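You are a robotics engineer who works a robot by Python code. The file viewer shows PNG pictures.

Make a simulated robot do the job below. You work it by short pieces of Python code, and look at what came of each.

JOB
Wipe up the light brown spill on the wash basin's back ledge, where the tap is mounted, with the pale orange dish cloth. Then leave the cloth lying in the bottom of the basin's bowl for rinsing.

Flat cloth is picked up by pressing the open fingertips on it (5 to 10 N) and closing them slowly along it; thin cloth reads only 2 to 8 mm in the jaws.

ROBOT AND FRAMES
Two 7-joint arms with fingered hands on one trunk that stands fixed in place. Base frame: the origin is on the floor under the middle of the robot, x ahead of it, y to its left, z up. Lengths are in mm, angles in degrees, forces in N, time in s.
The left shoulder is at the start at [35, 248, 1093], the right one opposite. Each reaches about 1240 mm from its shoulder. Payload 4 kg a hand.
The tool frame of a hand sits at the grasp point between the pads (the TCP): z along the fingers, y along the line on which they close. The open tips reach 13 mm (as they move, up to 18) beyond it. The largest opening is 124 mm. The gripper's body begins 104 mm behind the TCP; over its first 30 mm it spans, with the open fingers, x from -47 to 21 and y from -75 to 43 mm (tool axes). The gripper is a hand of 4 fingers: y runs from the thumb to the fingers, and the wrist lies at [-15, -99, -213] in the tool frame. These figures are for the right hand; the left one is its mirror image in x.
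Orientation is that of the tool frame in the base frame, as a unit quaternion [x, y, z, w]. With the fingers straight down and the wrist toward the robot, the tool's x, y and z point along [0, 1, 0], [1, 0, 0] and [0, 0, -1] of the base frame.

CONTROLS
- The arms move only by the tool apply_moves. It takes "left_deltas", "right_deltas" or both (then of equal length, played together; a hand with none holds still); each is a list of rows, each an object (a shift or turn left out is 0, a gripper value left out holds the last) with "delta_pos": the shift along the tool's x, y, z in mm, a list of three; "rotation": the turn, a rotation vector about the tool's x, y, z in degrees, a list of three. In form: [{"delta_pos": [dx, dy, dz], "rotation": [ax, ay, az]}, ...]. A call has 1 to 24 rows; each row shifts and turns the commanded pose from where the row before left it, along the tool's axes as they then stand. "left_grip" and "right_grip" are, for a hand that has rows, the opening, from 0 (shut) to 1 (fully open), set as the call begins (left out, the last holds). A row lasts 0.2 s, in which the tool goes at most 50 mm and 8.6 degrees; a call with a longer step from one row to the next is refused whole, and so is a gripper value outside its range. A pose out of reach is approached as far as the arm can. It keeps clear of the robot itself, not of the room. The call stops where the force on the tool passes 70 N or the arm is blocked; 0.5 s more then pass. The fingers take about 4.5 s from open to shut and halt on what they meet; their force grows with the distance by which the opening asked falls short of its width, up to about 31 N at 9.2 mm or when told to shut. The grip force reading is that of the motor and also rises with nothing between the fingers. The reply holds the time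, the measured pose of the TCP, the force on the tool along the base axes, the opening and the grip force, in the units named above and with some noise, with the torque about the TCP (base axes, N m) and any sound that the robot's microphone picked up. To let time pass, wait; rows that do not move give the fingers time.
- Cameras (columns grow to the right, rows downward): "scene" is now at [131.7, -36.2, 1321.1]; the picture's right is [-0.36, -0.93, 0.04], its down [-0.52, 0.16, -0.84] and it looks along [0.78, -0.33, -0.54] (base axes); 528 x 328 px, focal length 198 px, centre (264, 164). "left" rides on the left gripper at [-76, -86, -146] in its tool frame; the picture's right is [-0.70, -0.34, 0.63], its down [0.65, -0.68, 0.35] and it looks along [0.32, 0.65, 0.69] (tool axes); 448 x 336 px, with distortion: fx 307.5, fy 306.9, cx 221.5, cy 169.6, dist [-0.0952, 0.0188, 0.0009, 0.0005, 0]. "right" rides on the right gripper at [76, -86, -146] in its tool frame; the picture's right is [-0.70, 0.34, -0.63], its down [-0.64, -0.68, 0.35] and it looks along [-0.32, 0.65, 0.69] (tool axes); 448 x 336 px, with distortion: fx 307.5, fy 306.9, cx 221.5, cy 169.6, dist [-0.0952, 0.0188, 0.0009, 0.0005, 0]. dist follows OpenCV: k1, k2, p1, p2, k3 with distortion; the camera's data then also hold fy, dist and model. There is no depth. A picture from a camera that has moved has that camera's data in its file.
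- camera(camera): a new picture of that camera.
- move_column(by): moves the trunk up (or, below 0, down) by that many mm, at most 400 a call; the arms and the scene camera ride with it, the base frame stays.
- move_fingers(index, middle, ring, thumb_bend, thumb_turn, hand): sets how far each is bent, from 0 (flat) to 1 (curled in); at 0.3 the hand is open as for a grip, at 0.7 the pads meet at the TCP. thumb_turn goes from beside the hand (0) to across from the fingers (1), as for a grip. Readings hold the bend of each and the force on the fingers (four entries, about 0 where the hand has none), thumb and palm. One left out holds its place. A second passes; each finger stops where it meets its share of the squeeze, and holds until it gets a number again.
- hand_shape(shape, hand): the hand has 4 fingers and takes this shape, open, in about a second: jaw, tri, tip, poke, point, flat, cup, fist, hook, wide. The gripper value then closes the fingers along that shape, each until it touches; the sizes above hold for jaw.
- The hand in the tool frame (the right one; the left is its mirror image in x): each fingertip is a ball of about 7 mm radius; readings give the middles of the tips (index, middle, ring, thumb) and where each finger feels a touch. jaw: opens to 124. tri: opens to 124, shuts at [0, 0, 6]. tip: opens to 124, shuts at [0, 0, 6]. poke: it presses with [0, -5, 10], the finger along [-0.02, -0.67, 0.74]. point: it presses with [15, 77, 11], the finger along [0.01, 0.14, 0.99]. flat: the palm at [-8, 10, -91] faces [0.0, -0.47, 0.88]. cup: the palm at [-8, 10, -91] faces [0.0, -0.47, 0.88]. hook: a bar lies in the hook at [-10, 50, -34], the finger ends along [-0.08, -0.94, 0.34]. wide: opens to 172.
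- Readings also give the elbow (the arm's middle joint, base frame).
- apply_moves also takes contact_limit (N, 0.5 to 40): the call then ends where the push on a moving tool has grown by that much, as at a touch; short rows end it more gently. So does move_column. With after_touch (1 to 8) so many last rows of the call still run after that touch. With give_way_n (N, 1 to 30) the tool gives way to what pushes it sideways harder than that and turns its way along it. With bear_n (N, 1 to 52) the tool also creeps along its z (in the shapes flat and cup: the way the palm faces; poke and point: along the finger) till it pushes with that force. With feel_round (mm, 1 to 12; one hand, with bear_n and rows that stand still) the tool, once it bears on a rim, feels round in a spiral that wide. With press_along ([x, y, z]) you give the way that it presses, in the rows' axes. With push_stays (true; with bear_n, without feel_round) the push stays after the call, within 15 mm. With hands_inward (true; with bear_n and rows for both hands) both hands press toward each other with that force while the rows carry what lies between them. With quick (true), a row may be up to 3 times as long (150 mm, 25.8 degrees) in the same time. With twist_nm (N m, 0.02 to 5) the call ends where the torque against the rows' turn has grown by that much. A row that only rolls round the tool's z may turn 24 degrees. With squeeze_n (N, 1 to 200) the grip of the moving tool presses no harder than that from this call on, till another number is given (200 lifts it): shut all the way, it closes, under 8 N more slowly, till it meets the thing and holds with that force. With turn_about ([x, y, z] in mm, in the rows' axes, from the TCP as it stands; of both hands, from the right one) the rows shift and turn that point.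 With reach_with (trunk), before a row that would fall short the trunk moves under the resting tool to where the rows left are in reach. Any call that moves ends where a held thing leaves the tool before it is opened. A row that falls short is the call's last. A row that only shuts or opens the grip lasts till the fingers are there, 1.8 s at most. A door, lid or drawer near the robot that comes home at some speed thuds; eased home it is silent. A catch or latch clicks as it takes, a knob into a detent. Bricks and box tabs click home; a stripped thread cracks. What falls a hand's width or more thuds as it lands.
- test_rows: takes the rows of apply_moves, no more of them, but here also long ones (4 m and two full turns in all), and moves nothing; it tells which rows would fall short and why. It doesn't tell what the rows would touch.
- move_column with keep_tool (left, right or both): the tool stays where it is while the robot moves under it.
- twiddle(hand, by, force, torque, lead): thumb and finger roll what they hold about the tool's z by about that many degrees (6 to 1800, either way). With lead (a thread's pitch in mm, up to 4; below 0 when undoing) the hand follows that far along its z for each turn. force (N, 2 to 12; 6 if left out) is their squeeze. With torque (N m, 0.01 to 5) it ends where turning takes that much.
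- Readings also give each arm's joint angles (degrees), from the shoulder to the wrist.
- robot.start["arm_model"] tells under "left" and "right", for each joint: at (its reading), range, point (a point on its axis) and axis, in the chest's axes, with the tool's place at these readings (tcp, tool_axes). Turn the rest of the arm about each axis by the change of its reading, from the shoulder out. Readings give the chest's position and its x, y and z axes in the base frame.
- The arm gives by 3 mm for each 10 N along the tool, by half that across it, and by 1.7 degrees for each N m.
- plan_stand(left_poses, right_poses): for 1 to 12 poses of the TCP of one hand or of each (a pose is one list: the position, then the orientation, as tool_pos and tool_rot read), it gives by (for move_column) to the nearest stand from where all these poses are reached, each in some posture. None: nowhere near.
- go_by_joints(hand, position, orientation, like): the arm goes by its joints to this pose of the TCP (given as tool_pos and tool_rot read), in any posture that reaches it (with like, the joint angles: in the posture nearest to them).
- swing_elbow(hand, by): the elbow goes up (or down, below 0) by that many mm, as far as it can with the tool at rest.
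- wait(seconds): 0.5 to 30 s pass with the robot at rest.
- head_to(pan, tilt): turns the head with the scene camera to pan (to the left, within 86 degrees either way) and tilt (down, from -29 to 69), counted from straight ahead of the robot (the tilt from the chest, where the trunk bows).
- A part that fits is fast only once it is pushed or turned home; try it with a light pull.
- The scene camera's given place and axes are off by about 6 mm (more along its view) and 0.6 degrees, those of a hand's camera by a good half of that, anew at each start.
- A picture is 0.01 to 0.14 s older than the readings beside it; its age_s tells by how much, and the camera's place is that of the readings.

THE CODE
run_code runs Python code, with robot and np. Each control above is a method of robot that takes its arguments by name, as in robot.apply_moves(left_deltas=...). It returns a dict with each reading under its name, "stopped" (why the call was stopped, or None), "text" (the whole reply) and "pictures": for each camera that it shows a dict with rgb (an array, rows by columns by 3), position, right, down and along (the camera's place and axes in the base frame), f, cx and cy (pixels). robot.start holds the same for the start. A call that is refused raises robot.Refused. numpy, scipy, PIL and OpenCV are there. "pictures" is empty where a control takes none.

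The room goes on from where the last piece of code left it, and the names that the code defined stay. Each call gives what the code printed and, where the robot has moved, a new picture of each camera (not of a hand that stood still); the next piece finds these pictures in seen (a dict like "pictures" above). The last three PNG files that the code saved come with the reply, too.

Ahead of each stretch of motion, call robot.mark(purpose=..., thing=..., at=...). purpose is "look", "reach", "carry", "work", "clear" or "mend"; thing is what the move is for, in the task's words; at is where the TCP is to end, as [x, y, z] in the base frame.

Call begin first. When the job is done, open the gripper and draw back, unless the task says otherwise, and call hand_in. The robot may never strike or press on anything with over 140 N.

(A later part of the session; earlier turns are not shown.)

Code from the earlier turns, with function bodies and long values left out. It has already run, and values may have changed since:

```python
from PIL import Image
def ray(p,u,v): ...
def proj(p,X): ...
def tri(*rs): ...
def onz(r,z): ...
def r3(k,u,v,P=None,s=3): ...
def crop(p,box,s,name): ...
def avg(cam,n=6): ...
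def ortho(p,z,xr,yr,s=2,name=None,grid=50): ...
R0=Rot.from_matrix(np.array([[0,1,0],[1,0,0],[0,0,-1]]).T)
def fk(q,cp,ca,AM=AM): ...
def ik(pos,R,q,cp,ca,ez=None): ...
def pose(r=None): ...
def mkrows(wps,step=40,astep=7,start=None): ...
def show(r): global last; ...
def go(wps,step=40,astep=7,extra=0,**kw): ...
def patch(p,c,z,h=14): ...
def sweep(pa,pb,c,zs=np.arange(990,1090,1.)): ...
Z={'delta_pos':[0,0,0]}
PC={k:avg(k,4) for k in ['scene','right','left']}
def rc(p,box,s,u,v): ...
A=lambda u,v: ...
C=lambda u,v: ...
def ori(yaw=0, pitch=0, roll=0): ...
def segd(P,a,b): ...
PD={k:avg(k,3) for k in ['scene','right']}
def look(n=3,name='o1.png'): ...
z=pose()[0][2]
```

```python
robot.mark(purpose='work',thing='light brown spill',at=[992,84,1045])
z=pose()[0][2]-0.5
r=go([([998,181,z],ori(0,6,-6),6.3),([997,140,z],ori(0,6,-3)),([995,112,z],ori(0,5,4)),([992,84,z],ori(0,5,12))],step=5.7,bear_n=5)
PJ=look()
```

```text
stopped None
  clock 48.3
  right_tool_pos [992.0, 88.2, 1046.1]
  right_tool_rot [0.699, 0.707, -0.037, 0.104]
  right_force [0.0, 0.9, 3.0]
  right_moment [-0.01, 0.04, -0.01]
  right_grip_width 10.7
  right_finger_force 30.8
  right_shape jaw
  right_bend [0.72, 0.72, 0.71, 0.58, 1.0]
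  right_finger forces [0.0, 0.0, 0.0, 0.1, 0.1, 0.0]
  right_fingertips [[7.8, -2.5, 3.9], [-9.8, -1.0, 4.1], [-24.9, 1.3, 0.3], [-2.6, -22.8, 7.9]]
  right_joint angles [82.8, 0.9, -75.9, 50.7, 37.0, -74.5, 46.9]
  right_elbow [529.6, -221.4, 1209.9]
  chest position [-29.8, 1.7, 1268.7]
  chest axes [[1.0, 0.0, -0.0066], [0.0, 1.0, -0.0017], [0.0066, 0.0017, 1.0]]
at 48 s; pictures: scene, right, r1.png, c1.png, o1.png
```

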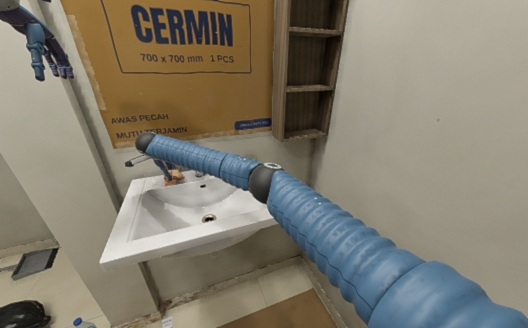

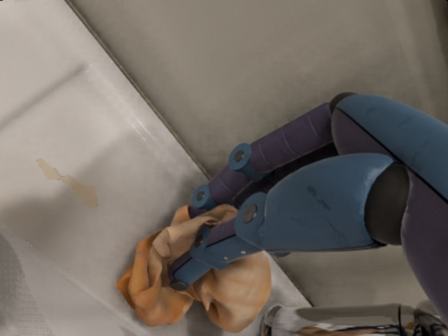

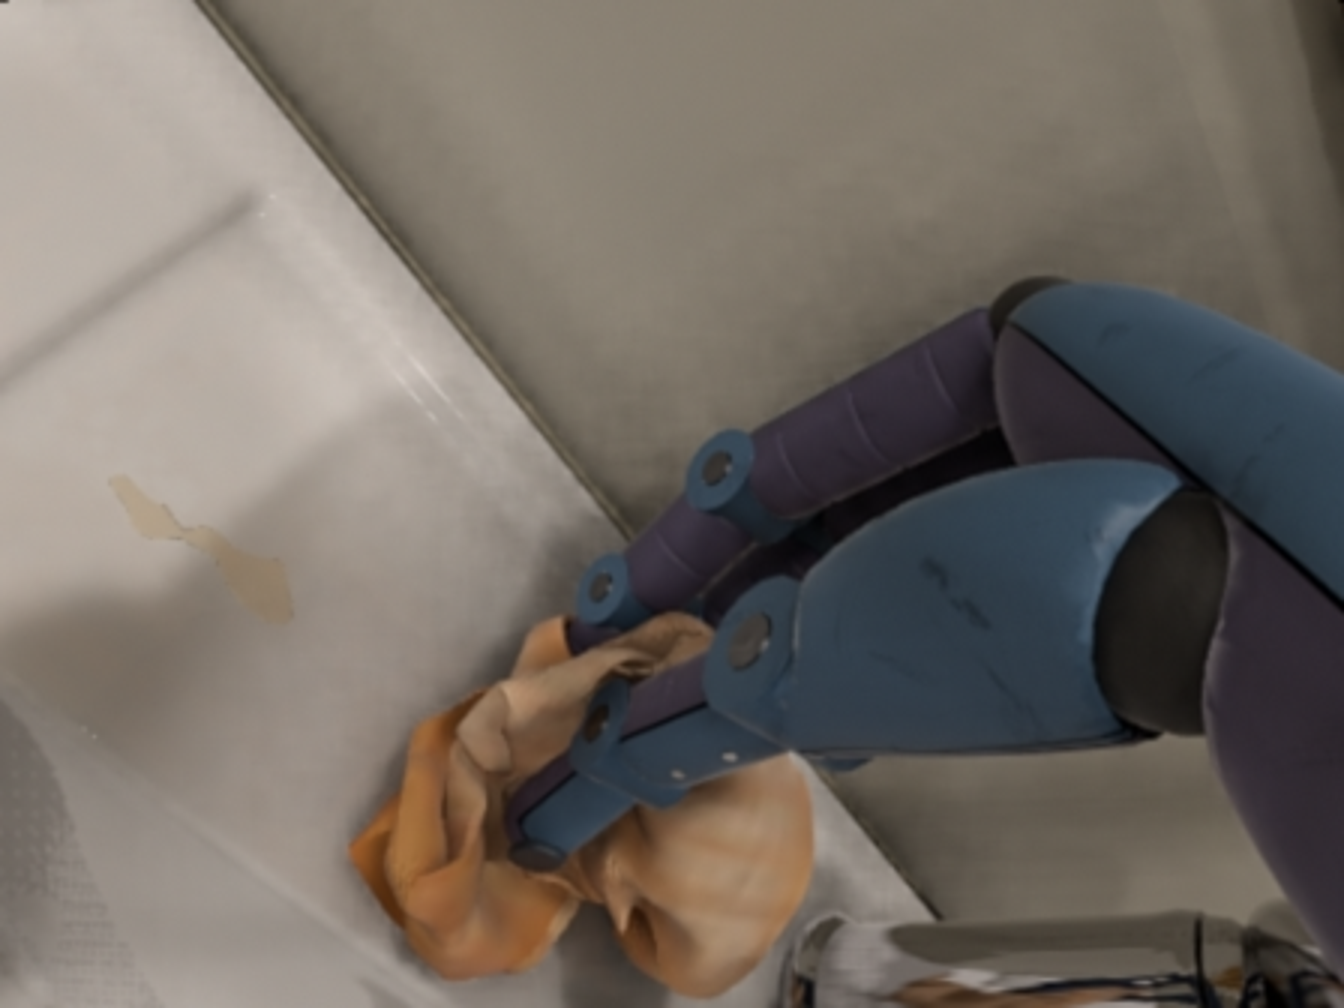

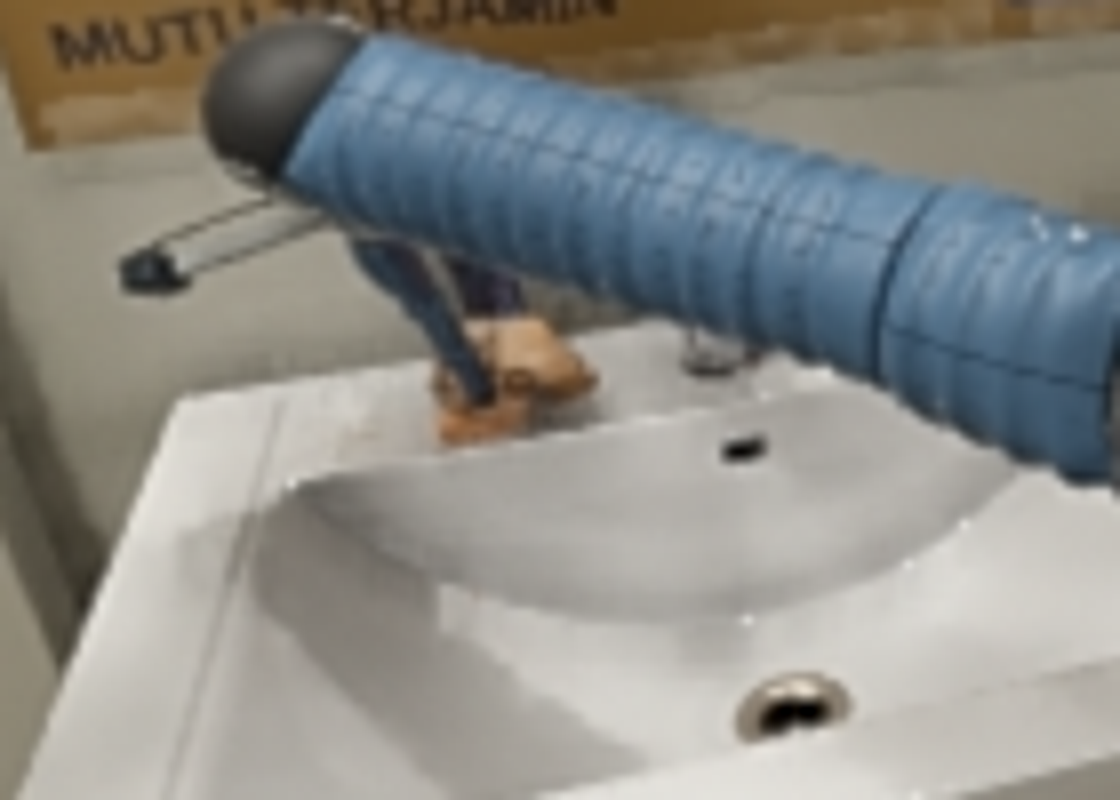

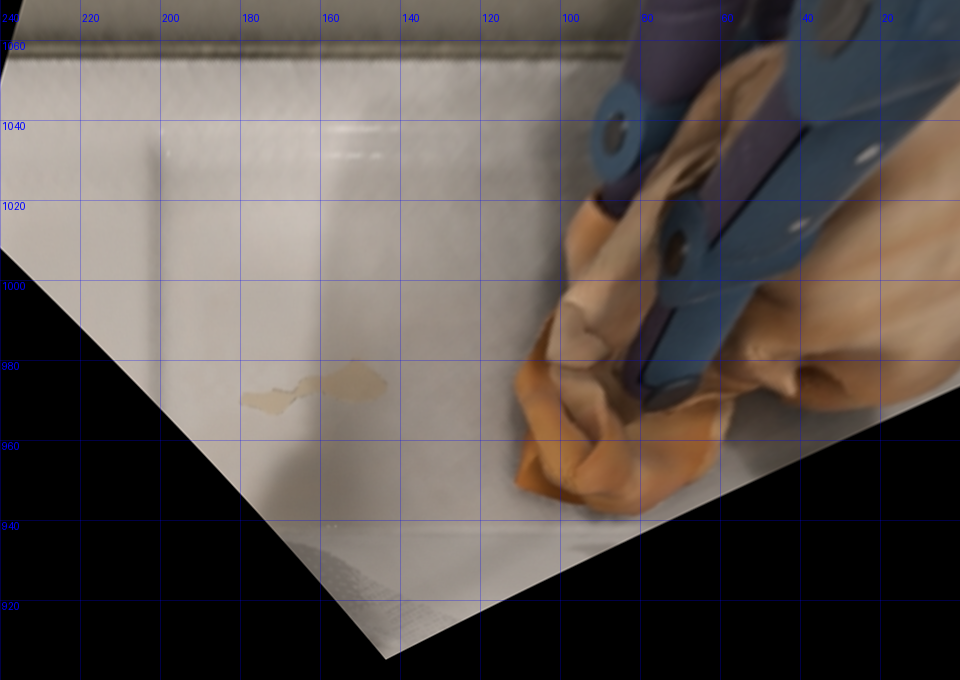

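```python
robot.mark(purpose='work',thing='light brown spill',at=[972,187,1046])
z=pose()[0][2]
r=go([([976,110,z],ori(0,2,3)),([972,140,z],ori(0,2,-7)),([972,187,z],ori(0,2,-11))],step=4.8,bear_n=3.5)
PK=look()
```

```text
stopped None
  clock 53.4
  right_tool_pos [972.2, 183.0, 1047.2]
  right_tool_rot [0.707, 0.701, 0.075, -0.053]
  right_force [0.3, -1.4, 2.8]
  right_moment [-0.07, 0.02, 0.02]
  right_grip_width 10.7
  right_finger_force 31.5
  right_shape jaw
  right_bend [0.72, 0.72, 0.71, 0.58, 1.0]
  right_finger forces [0.0, 0.0, 0.0, 0.0, 0.0, 0.1]
  right_fingertips [[7.8, -2.5, 3.9], [-9.7, -1.9, 3.9], [-24.9, 1.3, 0.3], [-2.6, -22.8, 7.9]]
  right_joint angles [78.8, -1.9, -66.0, 50.3, 41.8, -67.8, 53.8]
  right_elbow [524.2, -197.3, 1178.1]
  chest position [-29.8, 1.8, 1268.7]
  chest axes [[1.0, -0.0001, -0.0067], [0.0001, 1.0, -0.0017], [0.0067, 0.0017, 1.0]]
at 53 s; pictures: scene, right, r1.png, c1.png, o1.png
```

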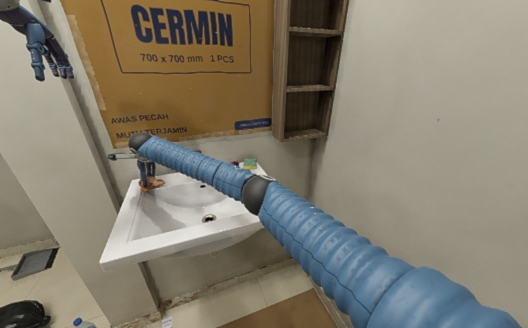

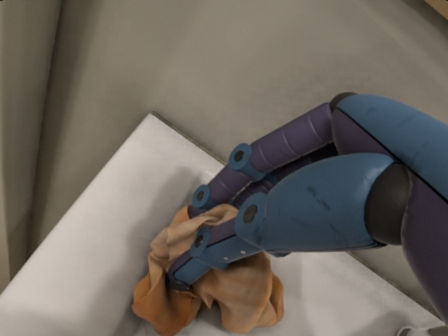

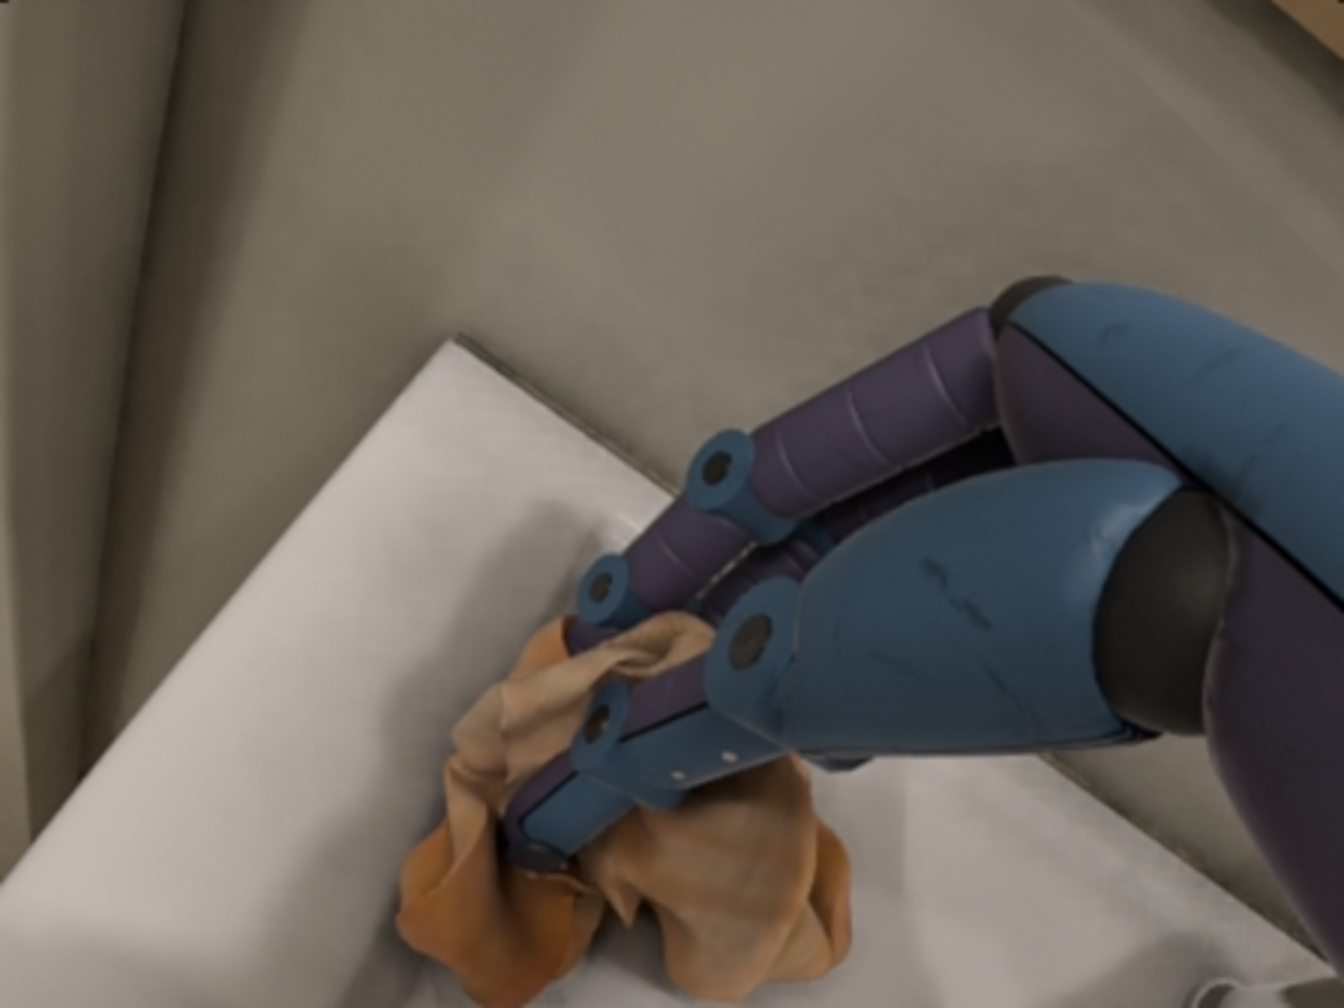

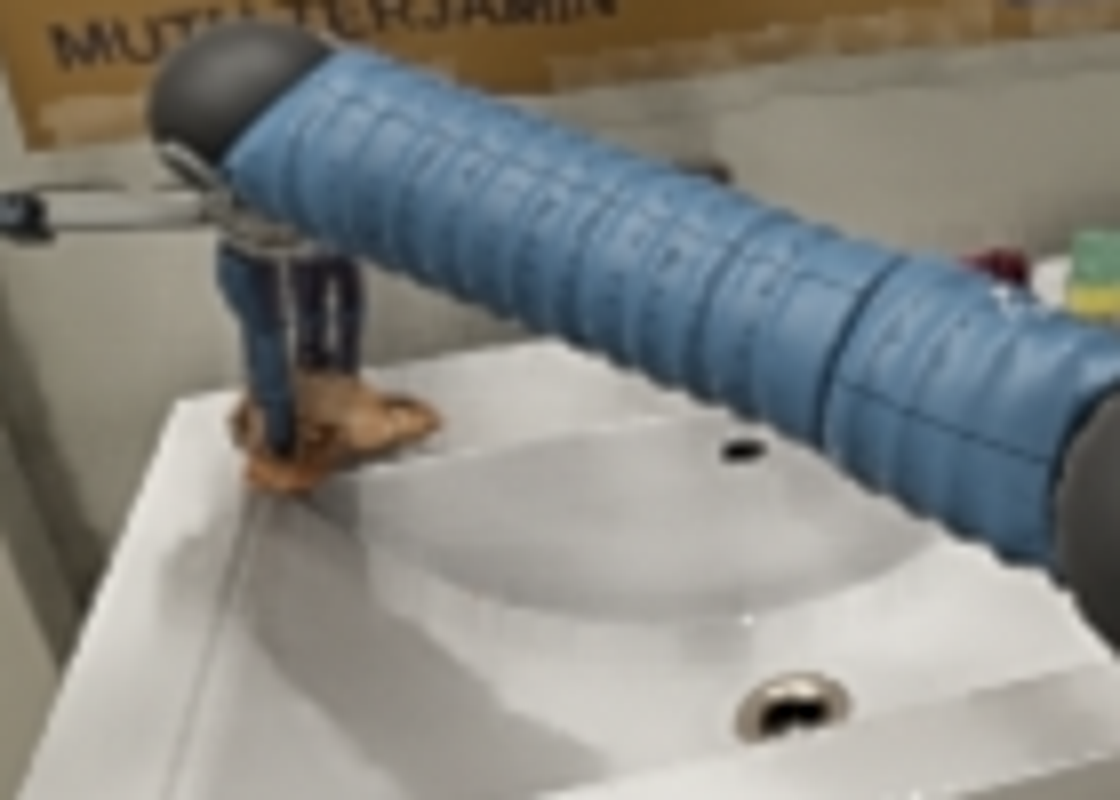

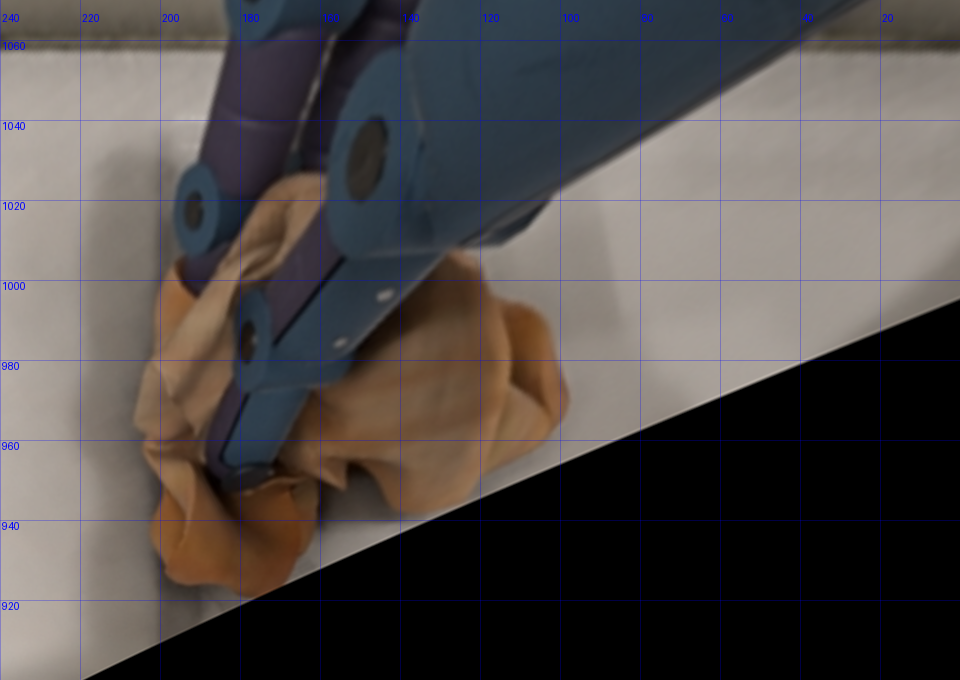

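```python
robot.mark(purpose='carry',thing='pale orange dish cloth',at=[790,-40,925])
r=go([([968,180,1072],ori(0,2,-9),13),([945,165,1108],ori(0,3,-4),16),([900,132,1118],ori(0,4,2),20),([850,90,1112],ori(0,4,5),22)])
PL=look(4)
PL['left']=avg('left',4)
a=ortho(PL['right'],1024,(890,1070),(-20,260),3,None,40);b=ortho(PL['left'],1020,(890,1070),(-20,260),3,None,40)
I=Image.new('RGB',(a.width*2,a.height));I.paste(a,(0,0));I.paste(b,(a.width,0));I.save('o1.png')
```

```text
stopped None
  clock 56.1
  right_tool_pos [848.7, 89.9, 1111.2]
  right_tool_rot [0.705, 0.708, 0.0, 0.053]
  right_force [0.2, 0.2, -0.5]
  right_moment [0.0, 0.0, -0.03]
  right_grip_width 10.8
  right_finger_force 31.0
  right_shape jaw
  right_bend [0.72, 0.72, 0.71, 0.58, 1.0]
  right_finger forces [0.0, 0.1, 0.0, 0.1, 0.0, 0.0]
  right_fingertips [[7.8, -2.5, 3.9], [-10.4, -1.9, 5.2], [-24.9, 1.3, 0.3], [-2.6, -22.8, 7.9]]
  right_joint angles [80.8, 12.2, -70.6, 82.4, 39.0, -90.2, 59.6]
  right_elbow [524.0, -323.4, 1194.3]
  chest position [-30.0, 0.7, 1268.7]
  chest axes [[1.0, 0.0002, -0.0065], [-0.0002, 1.0, -0.001], [0.0065, 0.001, 1.0]]
at 57 s; pictures: scene, right, r1.png, c1.png, o1.png
```

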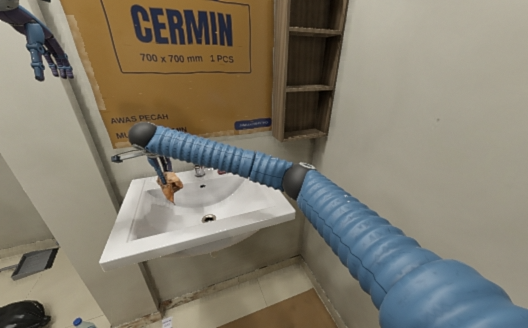

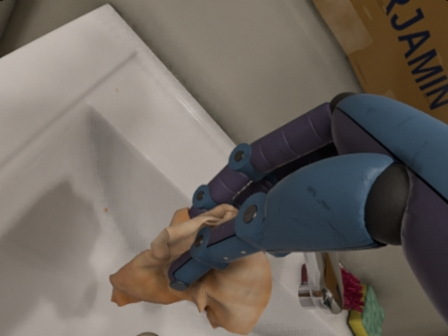

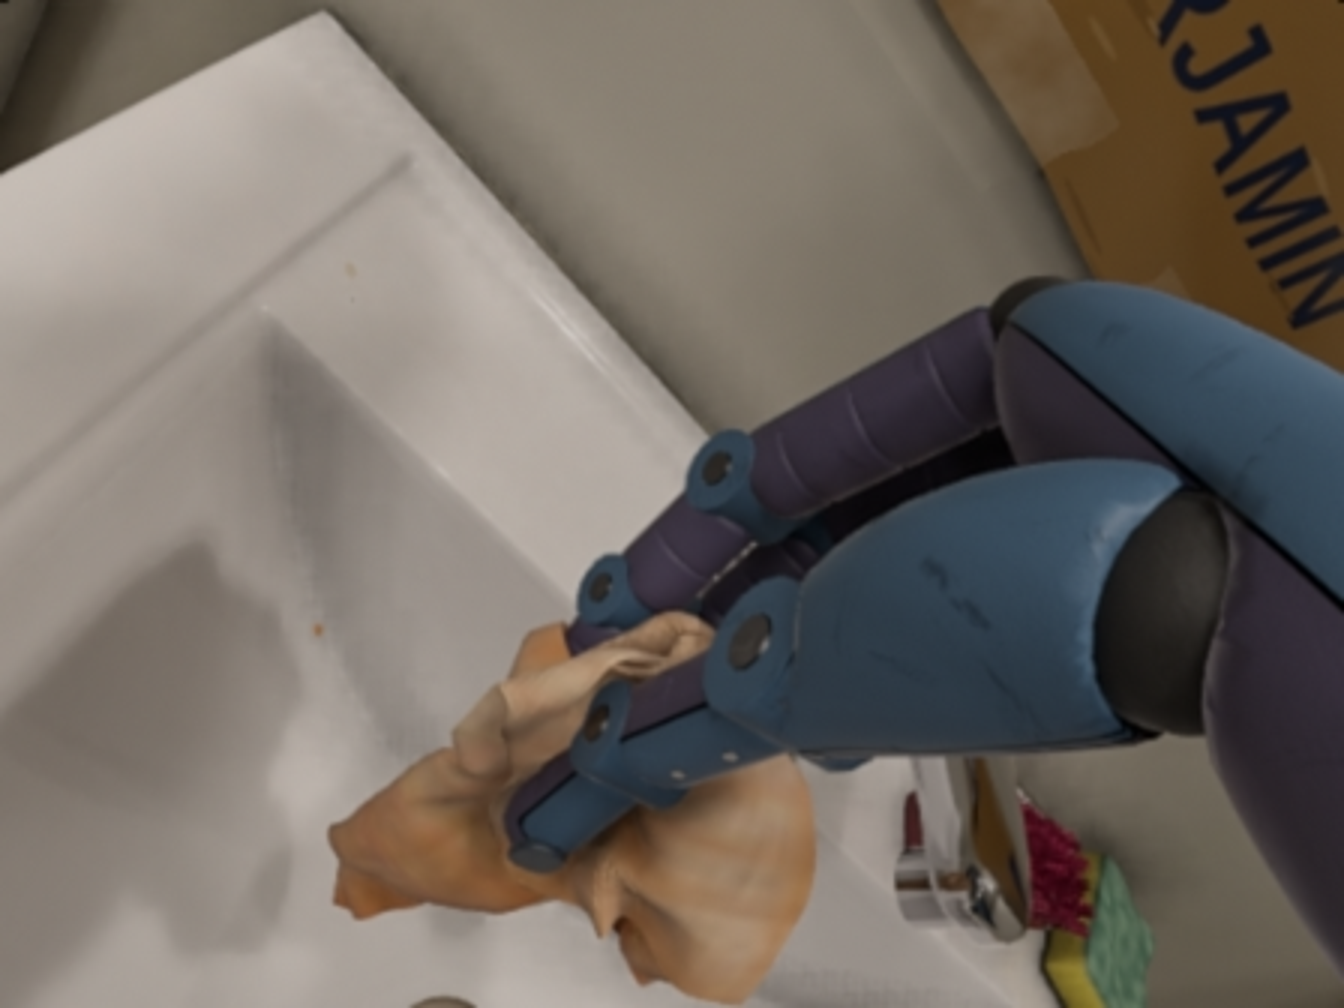

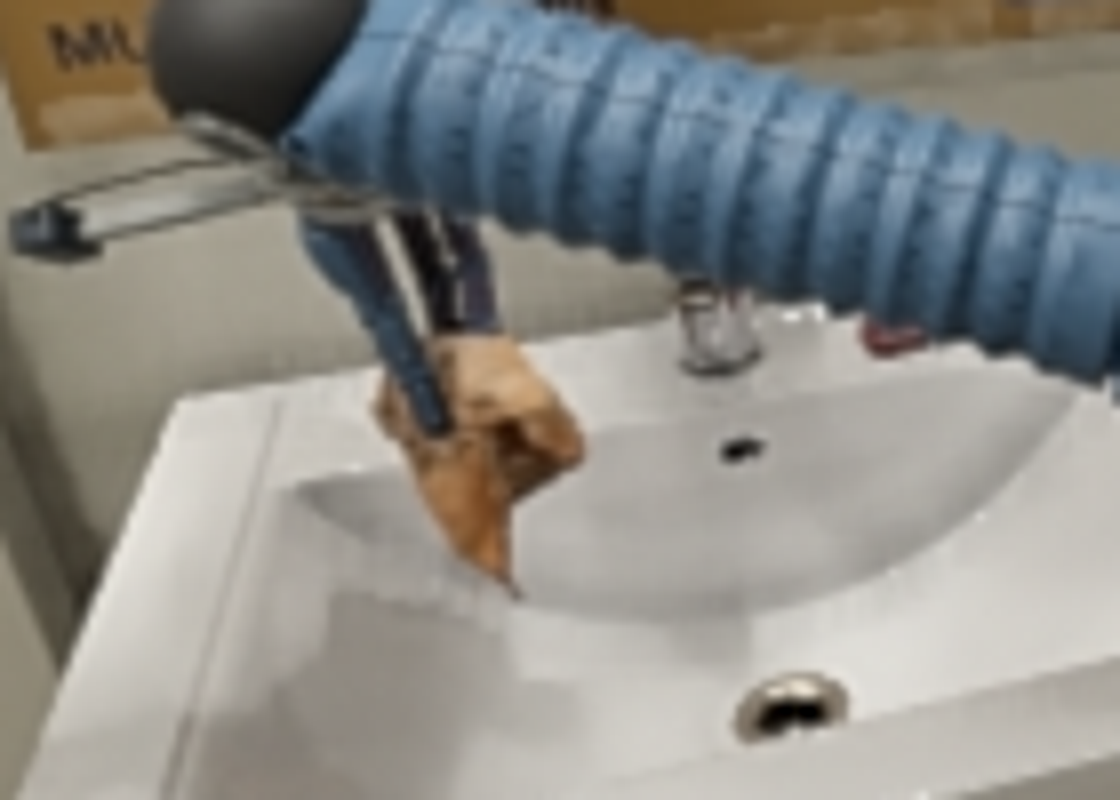

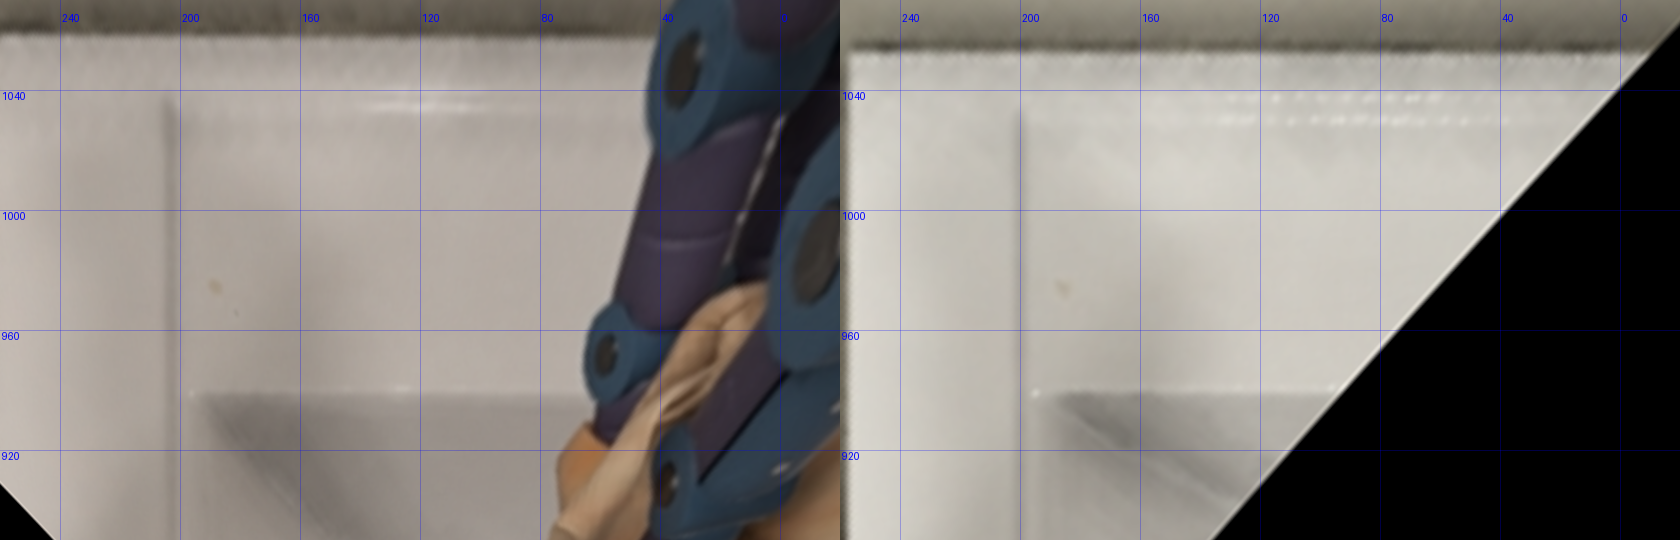

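```python
r=go([([800,20,1080],ori(0,2,2),23),([782,-22,1030],ori(0,0,0),18)])
PM=look(4)
ortho(PM['right'],1024,(890,1070),(-80,220),4,'o1.png',40)
```

```text
stopped None
  clock 58.7
  right_tool_pos [783.9, -22.4, 1031.3]
  right_tool_rot [0.706, 0.708, -0.004, 0.001]
  right_force [0.5, -0.4, 0.0]
  right_moment [-0.01, -0.04, 0.01]
  right_grip_width 10.6
  right_finger_force 31.6
  right_shape jaw
  right_bend [0.72, 0.72, 0.71, 0.58, 1.0]
  right_finger forces [0.0, 0.1, 0.0, 0.0, 0.1, 0.0]
  right_fingertips [[7.8, -2.5, 3.9], [-10.4, -1.9, 5.2], [-24.9, 1.3, 0.3], [-2.6, -22.8, 7.9]]
  right_joint angles [71.9, 26.7, -68.2, 98.5, 41.7, -89.2, 62.1]
  right_elbow [472.4, -453.9, 1127.9]
  chest position [-30.2, 1.3, 1268.7]
  chest axes [[1.0, 0.0, -0.0065], [0.0, 1.0, -0.0005], [0.0065, 0.0005, 1.0]]
at 60 s; pictures: scene, right, r1.png, c1.png, o1.png
```

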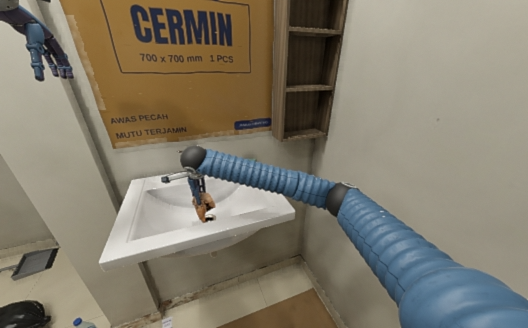

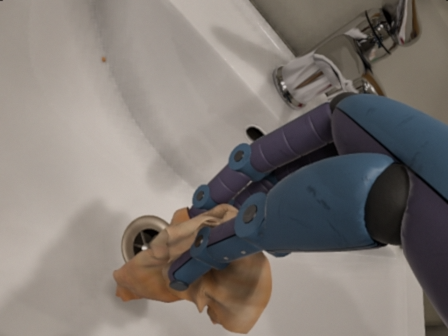

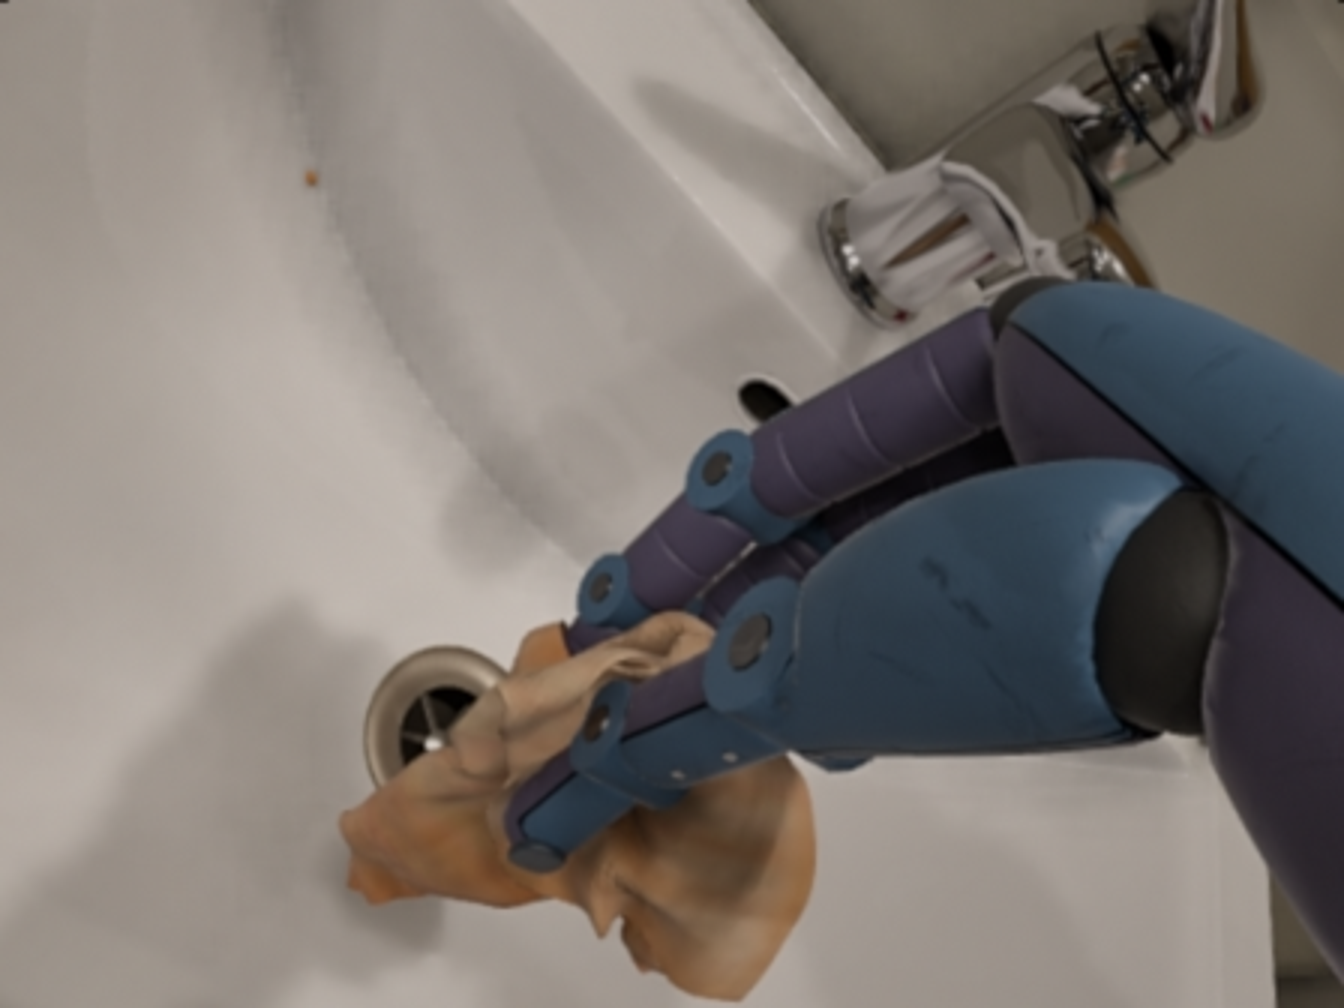

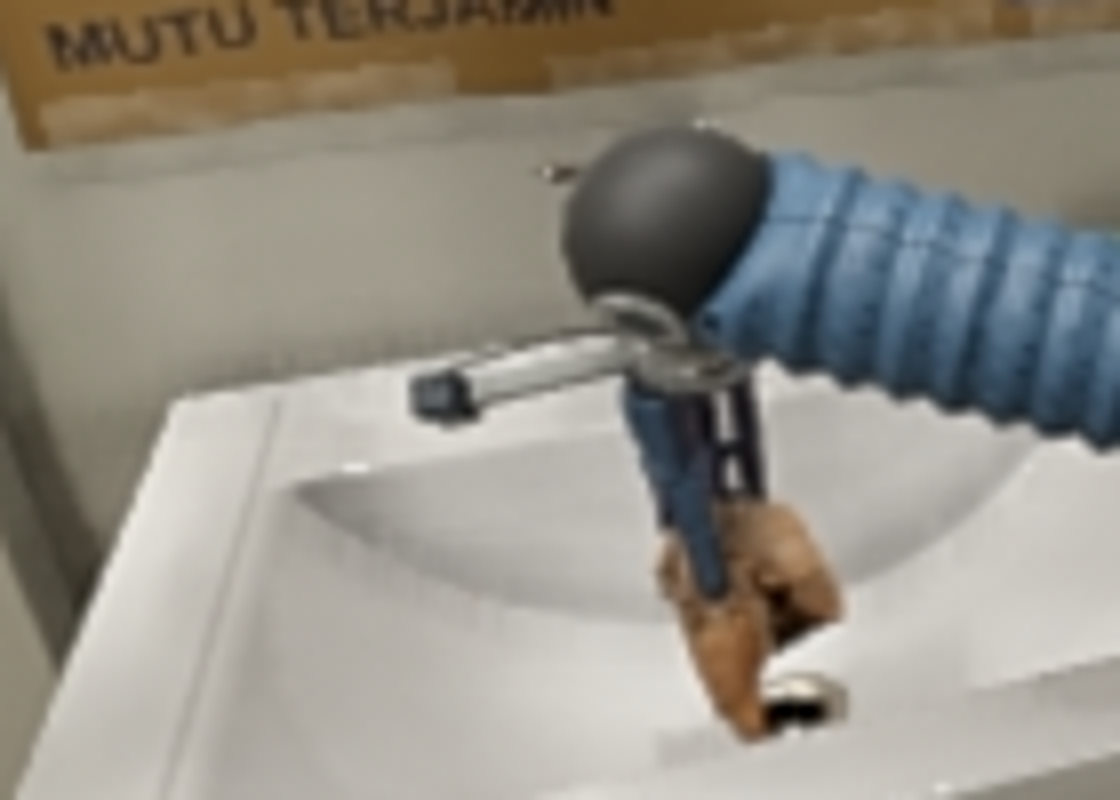

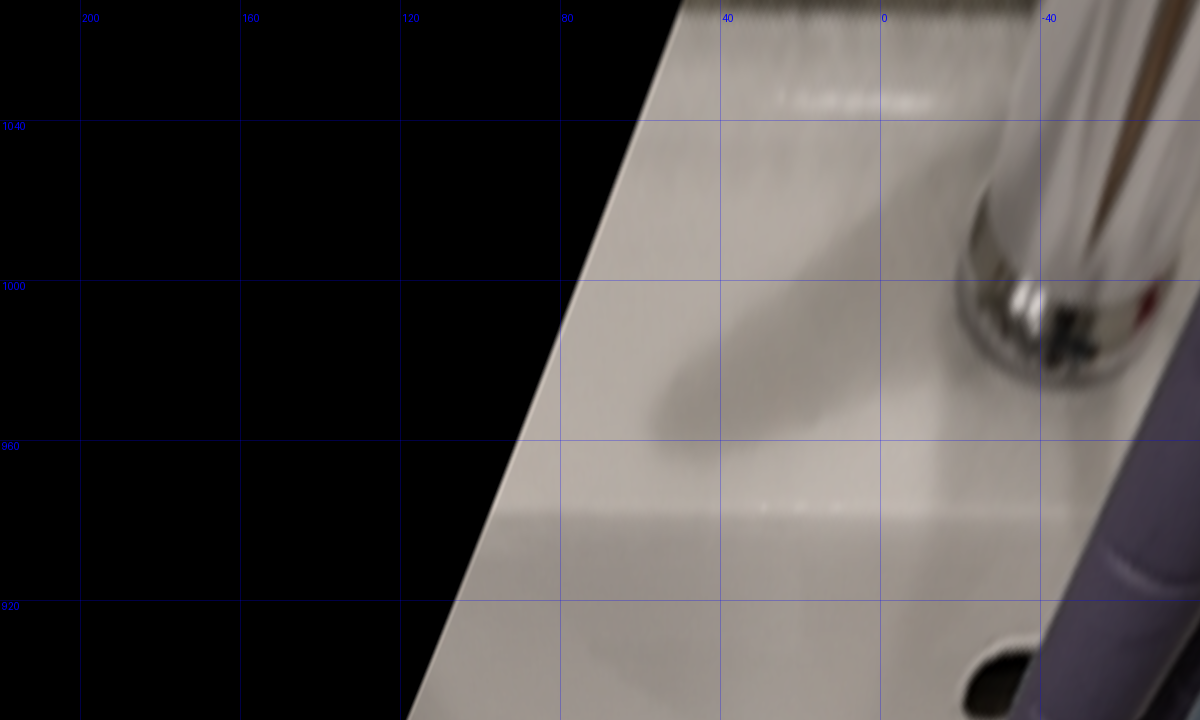

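```python
D=tri(C(743,795),r3('right',440,733,PM),r3('right',290,1008,PD));print('drain',D)
robot.mark(purpose='carry',thing='pale orange dish cloth',at=[798,-28,925])
r=robot.apply_moves(right_deltas=mkrows([([784,-27,985],R0,16),([792,-28,950],R0,12)]));last=r
print(r['stopped'],r['right_tool_pos'],r['right_elbow'],r['right_force'])
if r['stopped'] is None and r['right_elbow'][2]>1070:
    r=go([([798,-28,max(D[0][2]+45,920)],R0,5)],contact_limit=3)
PN=look()
```

```text
drain (array([833.1, -51.2, 866.7]), [4.2, 3.7, 1.8])
None [793.3, -28.9, 949.6] [454.6, -459.7, 1089.6] [0.8, -0.2, 0.6]
stopped None
  clock 63.3
  right_tool_pos [797.7, -26.7, 920.8]
  right_tool_rot [0.708, 0.706, 0.002, 0.001]
  right_force [0.2, 0.1, 0.4]
  right_moment [0.0, -0.02, -0.04]
  right_grip_width 10.6
  right_finger_force 31.0
  right_shape jaw
  right_bend [0.72, 0.72, 0.71, 0.58, 1.0]
  right_finger forces [0.1, 0.0, 0.1, 0.1, 0.0, 0.1]
  right_fingertips [[7.8, -2.5, 3.9], [-10.4, -1.9, 5.2], [-24.9, 1.3, 0.3], [-2.6, -22.8, 7.9]]
  right_joint angles [65.7, 26.9, -71.7, 95.0, 35.5, -80.7, 63.7]
  right_elbow [451.1, -451.3, 1078.7]
  chest position [-29.7, 0.3, 1270.0]
  chest axes [[1.0, 0.0, -0.0064], [0.0, 1.0, -0.0005], [0.0064, 0.0005, 1.0]]
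at 64 s; pictures: scene, right, r1.png, c1.png, o1.png
```

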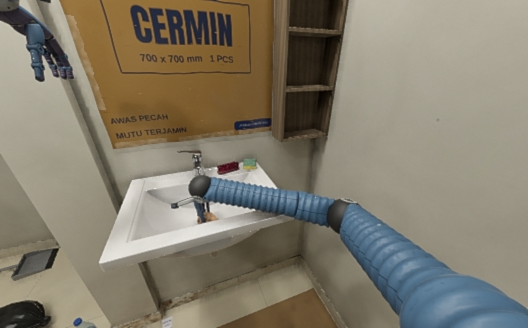

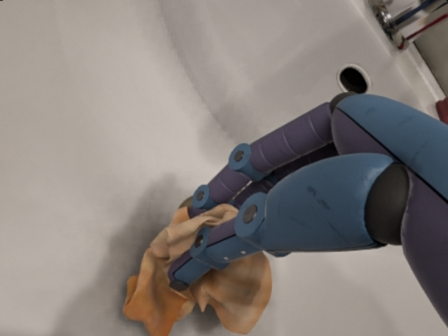

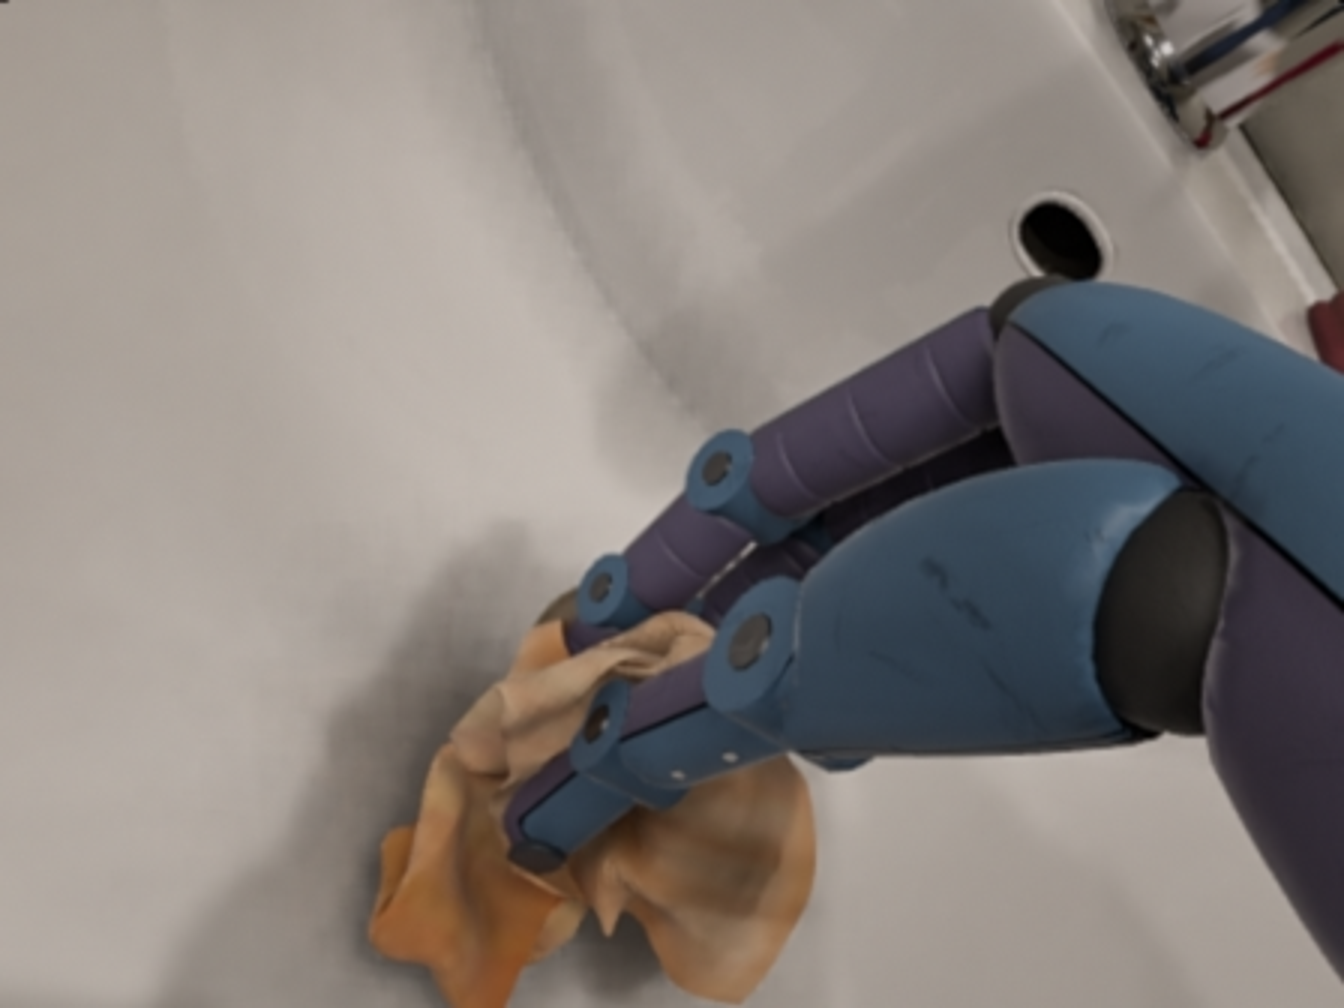

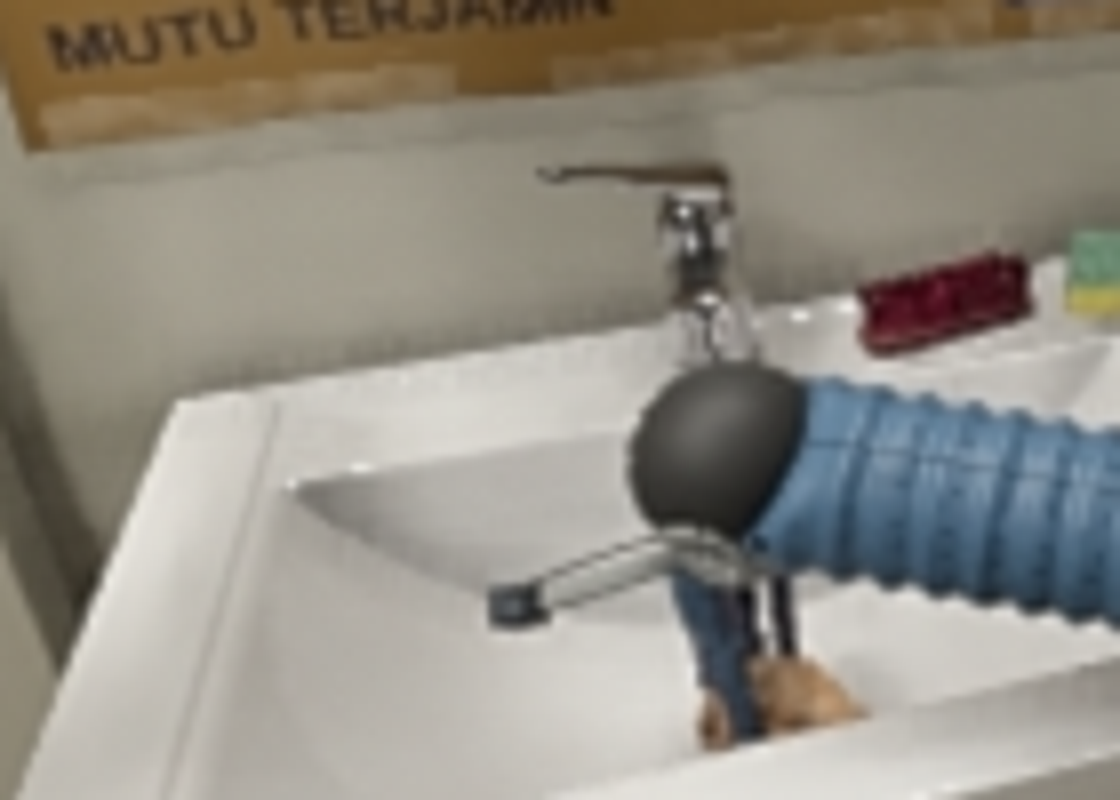

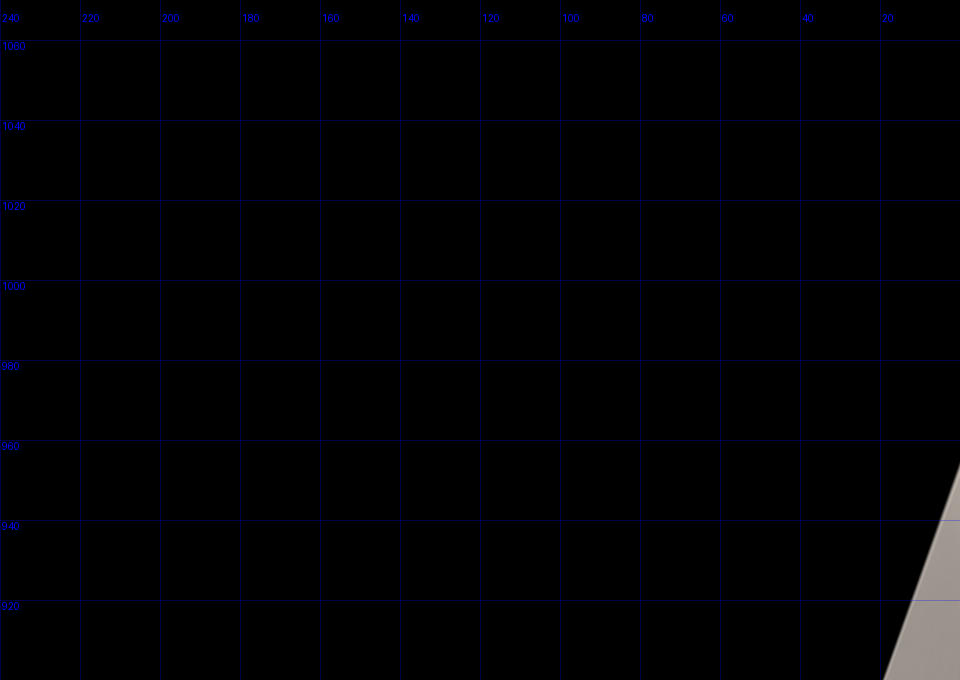

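```python
robot.mark(purpose='clear',thing='pale orange dish cloth',at=[715,-80,1190])
r=robot.apply_moves(right_deltas=[Z],right_grip=0.8);last=r
print(r['right_grip_width'],r['right_force'],r['right_tool_pos'])
r=go([([795,-27,955],R0,9),([770,-32,1020],R0,20),([735,-55,1120],R0,30),([715,-80,1190],R0,26)])
PO={k:avg(k,4) for k in ['scene','right','left']}
crop(PO['right'],(0,0,448,336),3,'r1.png')
crop(PO['left'],(320,90,448,270),6,'l1.png')
a=Image.fromarray(PC['scene']['rgb']).crop((110,130,300,250)).resize((950,600),Image.BICUBIC);b=Image.fromarray(PO['scene']['rgb']).crop((110,130,300,250)).resize((950,600),Image.BICUBIC)
I=Image.new('RGB',(950,1200));I.paste(a,(0,0));I.paste(b,(0,600));I.save('c1.png')
```

```text
99.7 [0.8, 0.2, -0.1] [797.5, -26.6, 921.3]
stopped None
  clock 68.3
  right_tool_pos [713.7, -80.2, 1189.3]
  right_tool_rot [0.708, 0.706, 0.002, 0.001]
  right_force [-0.4, -0.9, 1.2]
  right_moment [0.02, -0.01, 0.0]
  right_grip_width 99.9
  right_finger_force 0.1
  right_shape jaw
  right_bend [0.38, 0.38, 0.38, 0.38, 0.99]
  right_finger forces [0.0, 0.0, 0.1, 0.1, 0.0, 0.0]
  right_fingertips [[8.2, 57.2, 5.6], [-8.4, 55.6, 5.2], [-25.5, 58.2, 0.1], [0.2, -57.3, 3.6]]
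  right_joint angles [79.3, 32.9, -60.6, 109.5, 52.5, -100.6, 62.6]
  right_elbow [460.1, -504.8, 1198.8]
  chest position [-30.2, -0.1, 1269.5]
  chest axes [[1.0, 0.0001, -0.0061], [-0.0001, 1.0, -0.0001], [0.0061, 0.0001, 1.0]]
at 68 s; pictures: scene, right, r1.png, l1.png, c1.png
```

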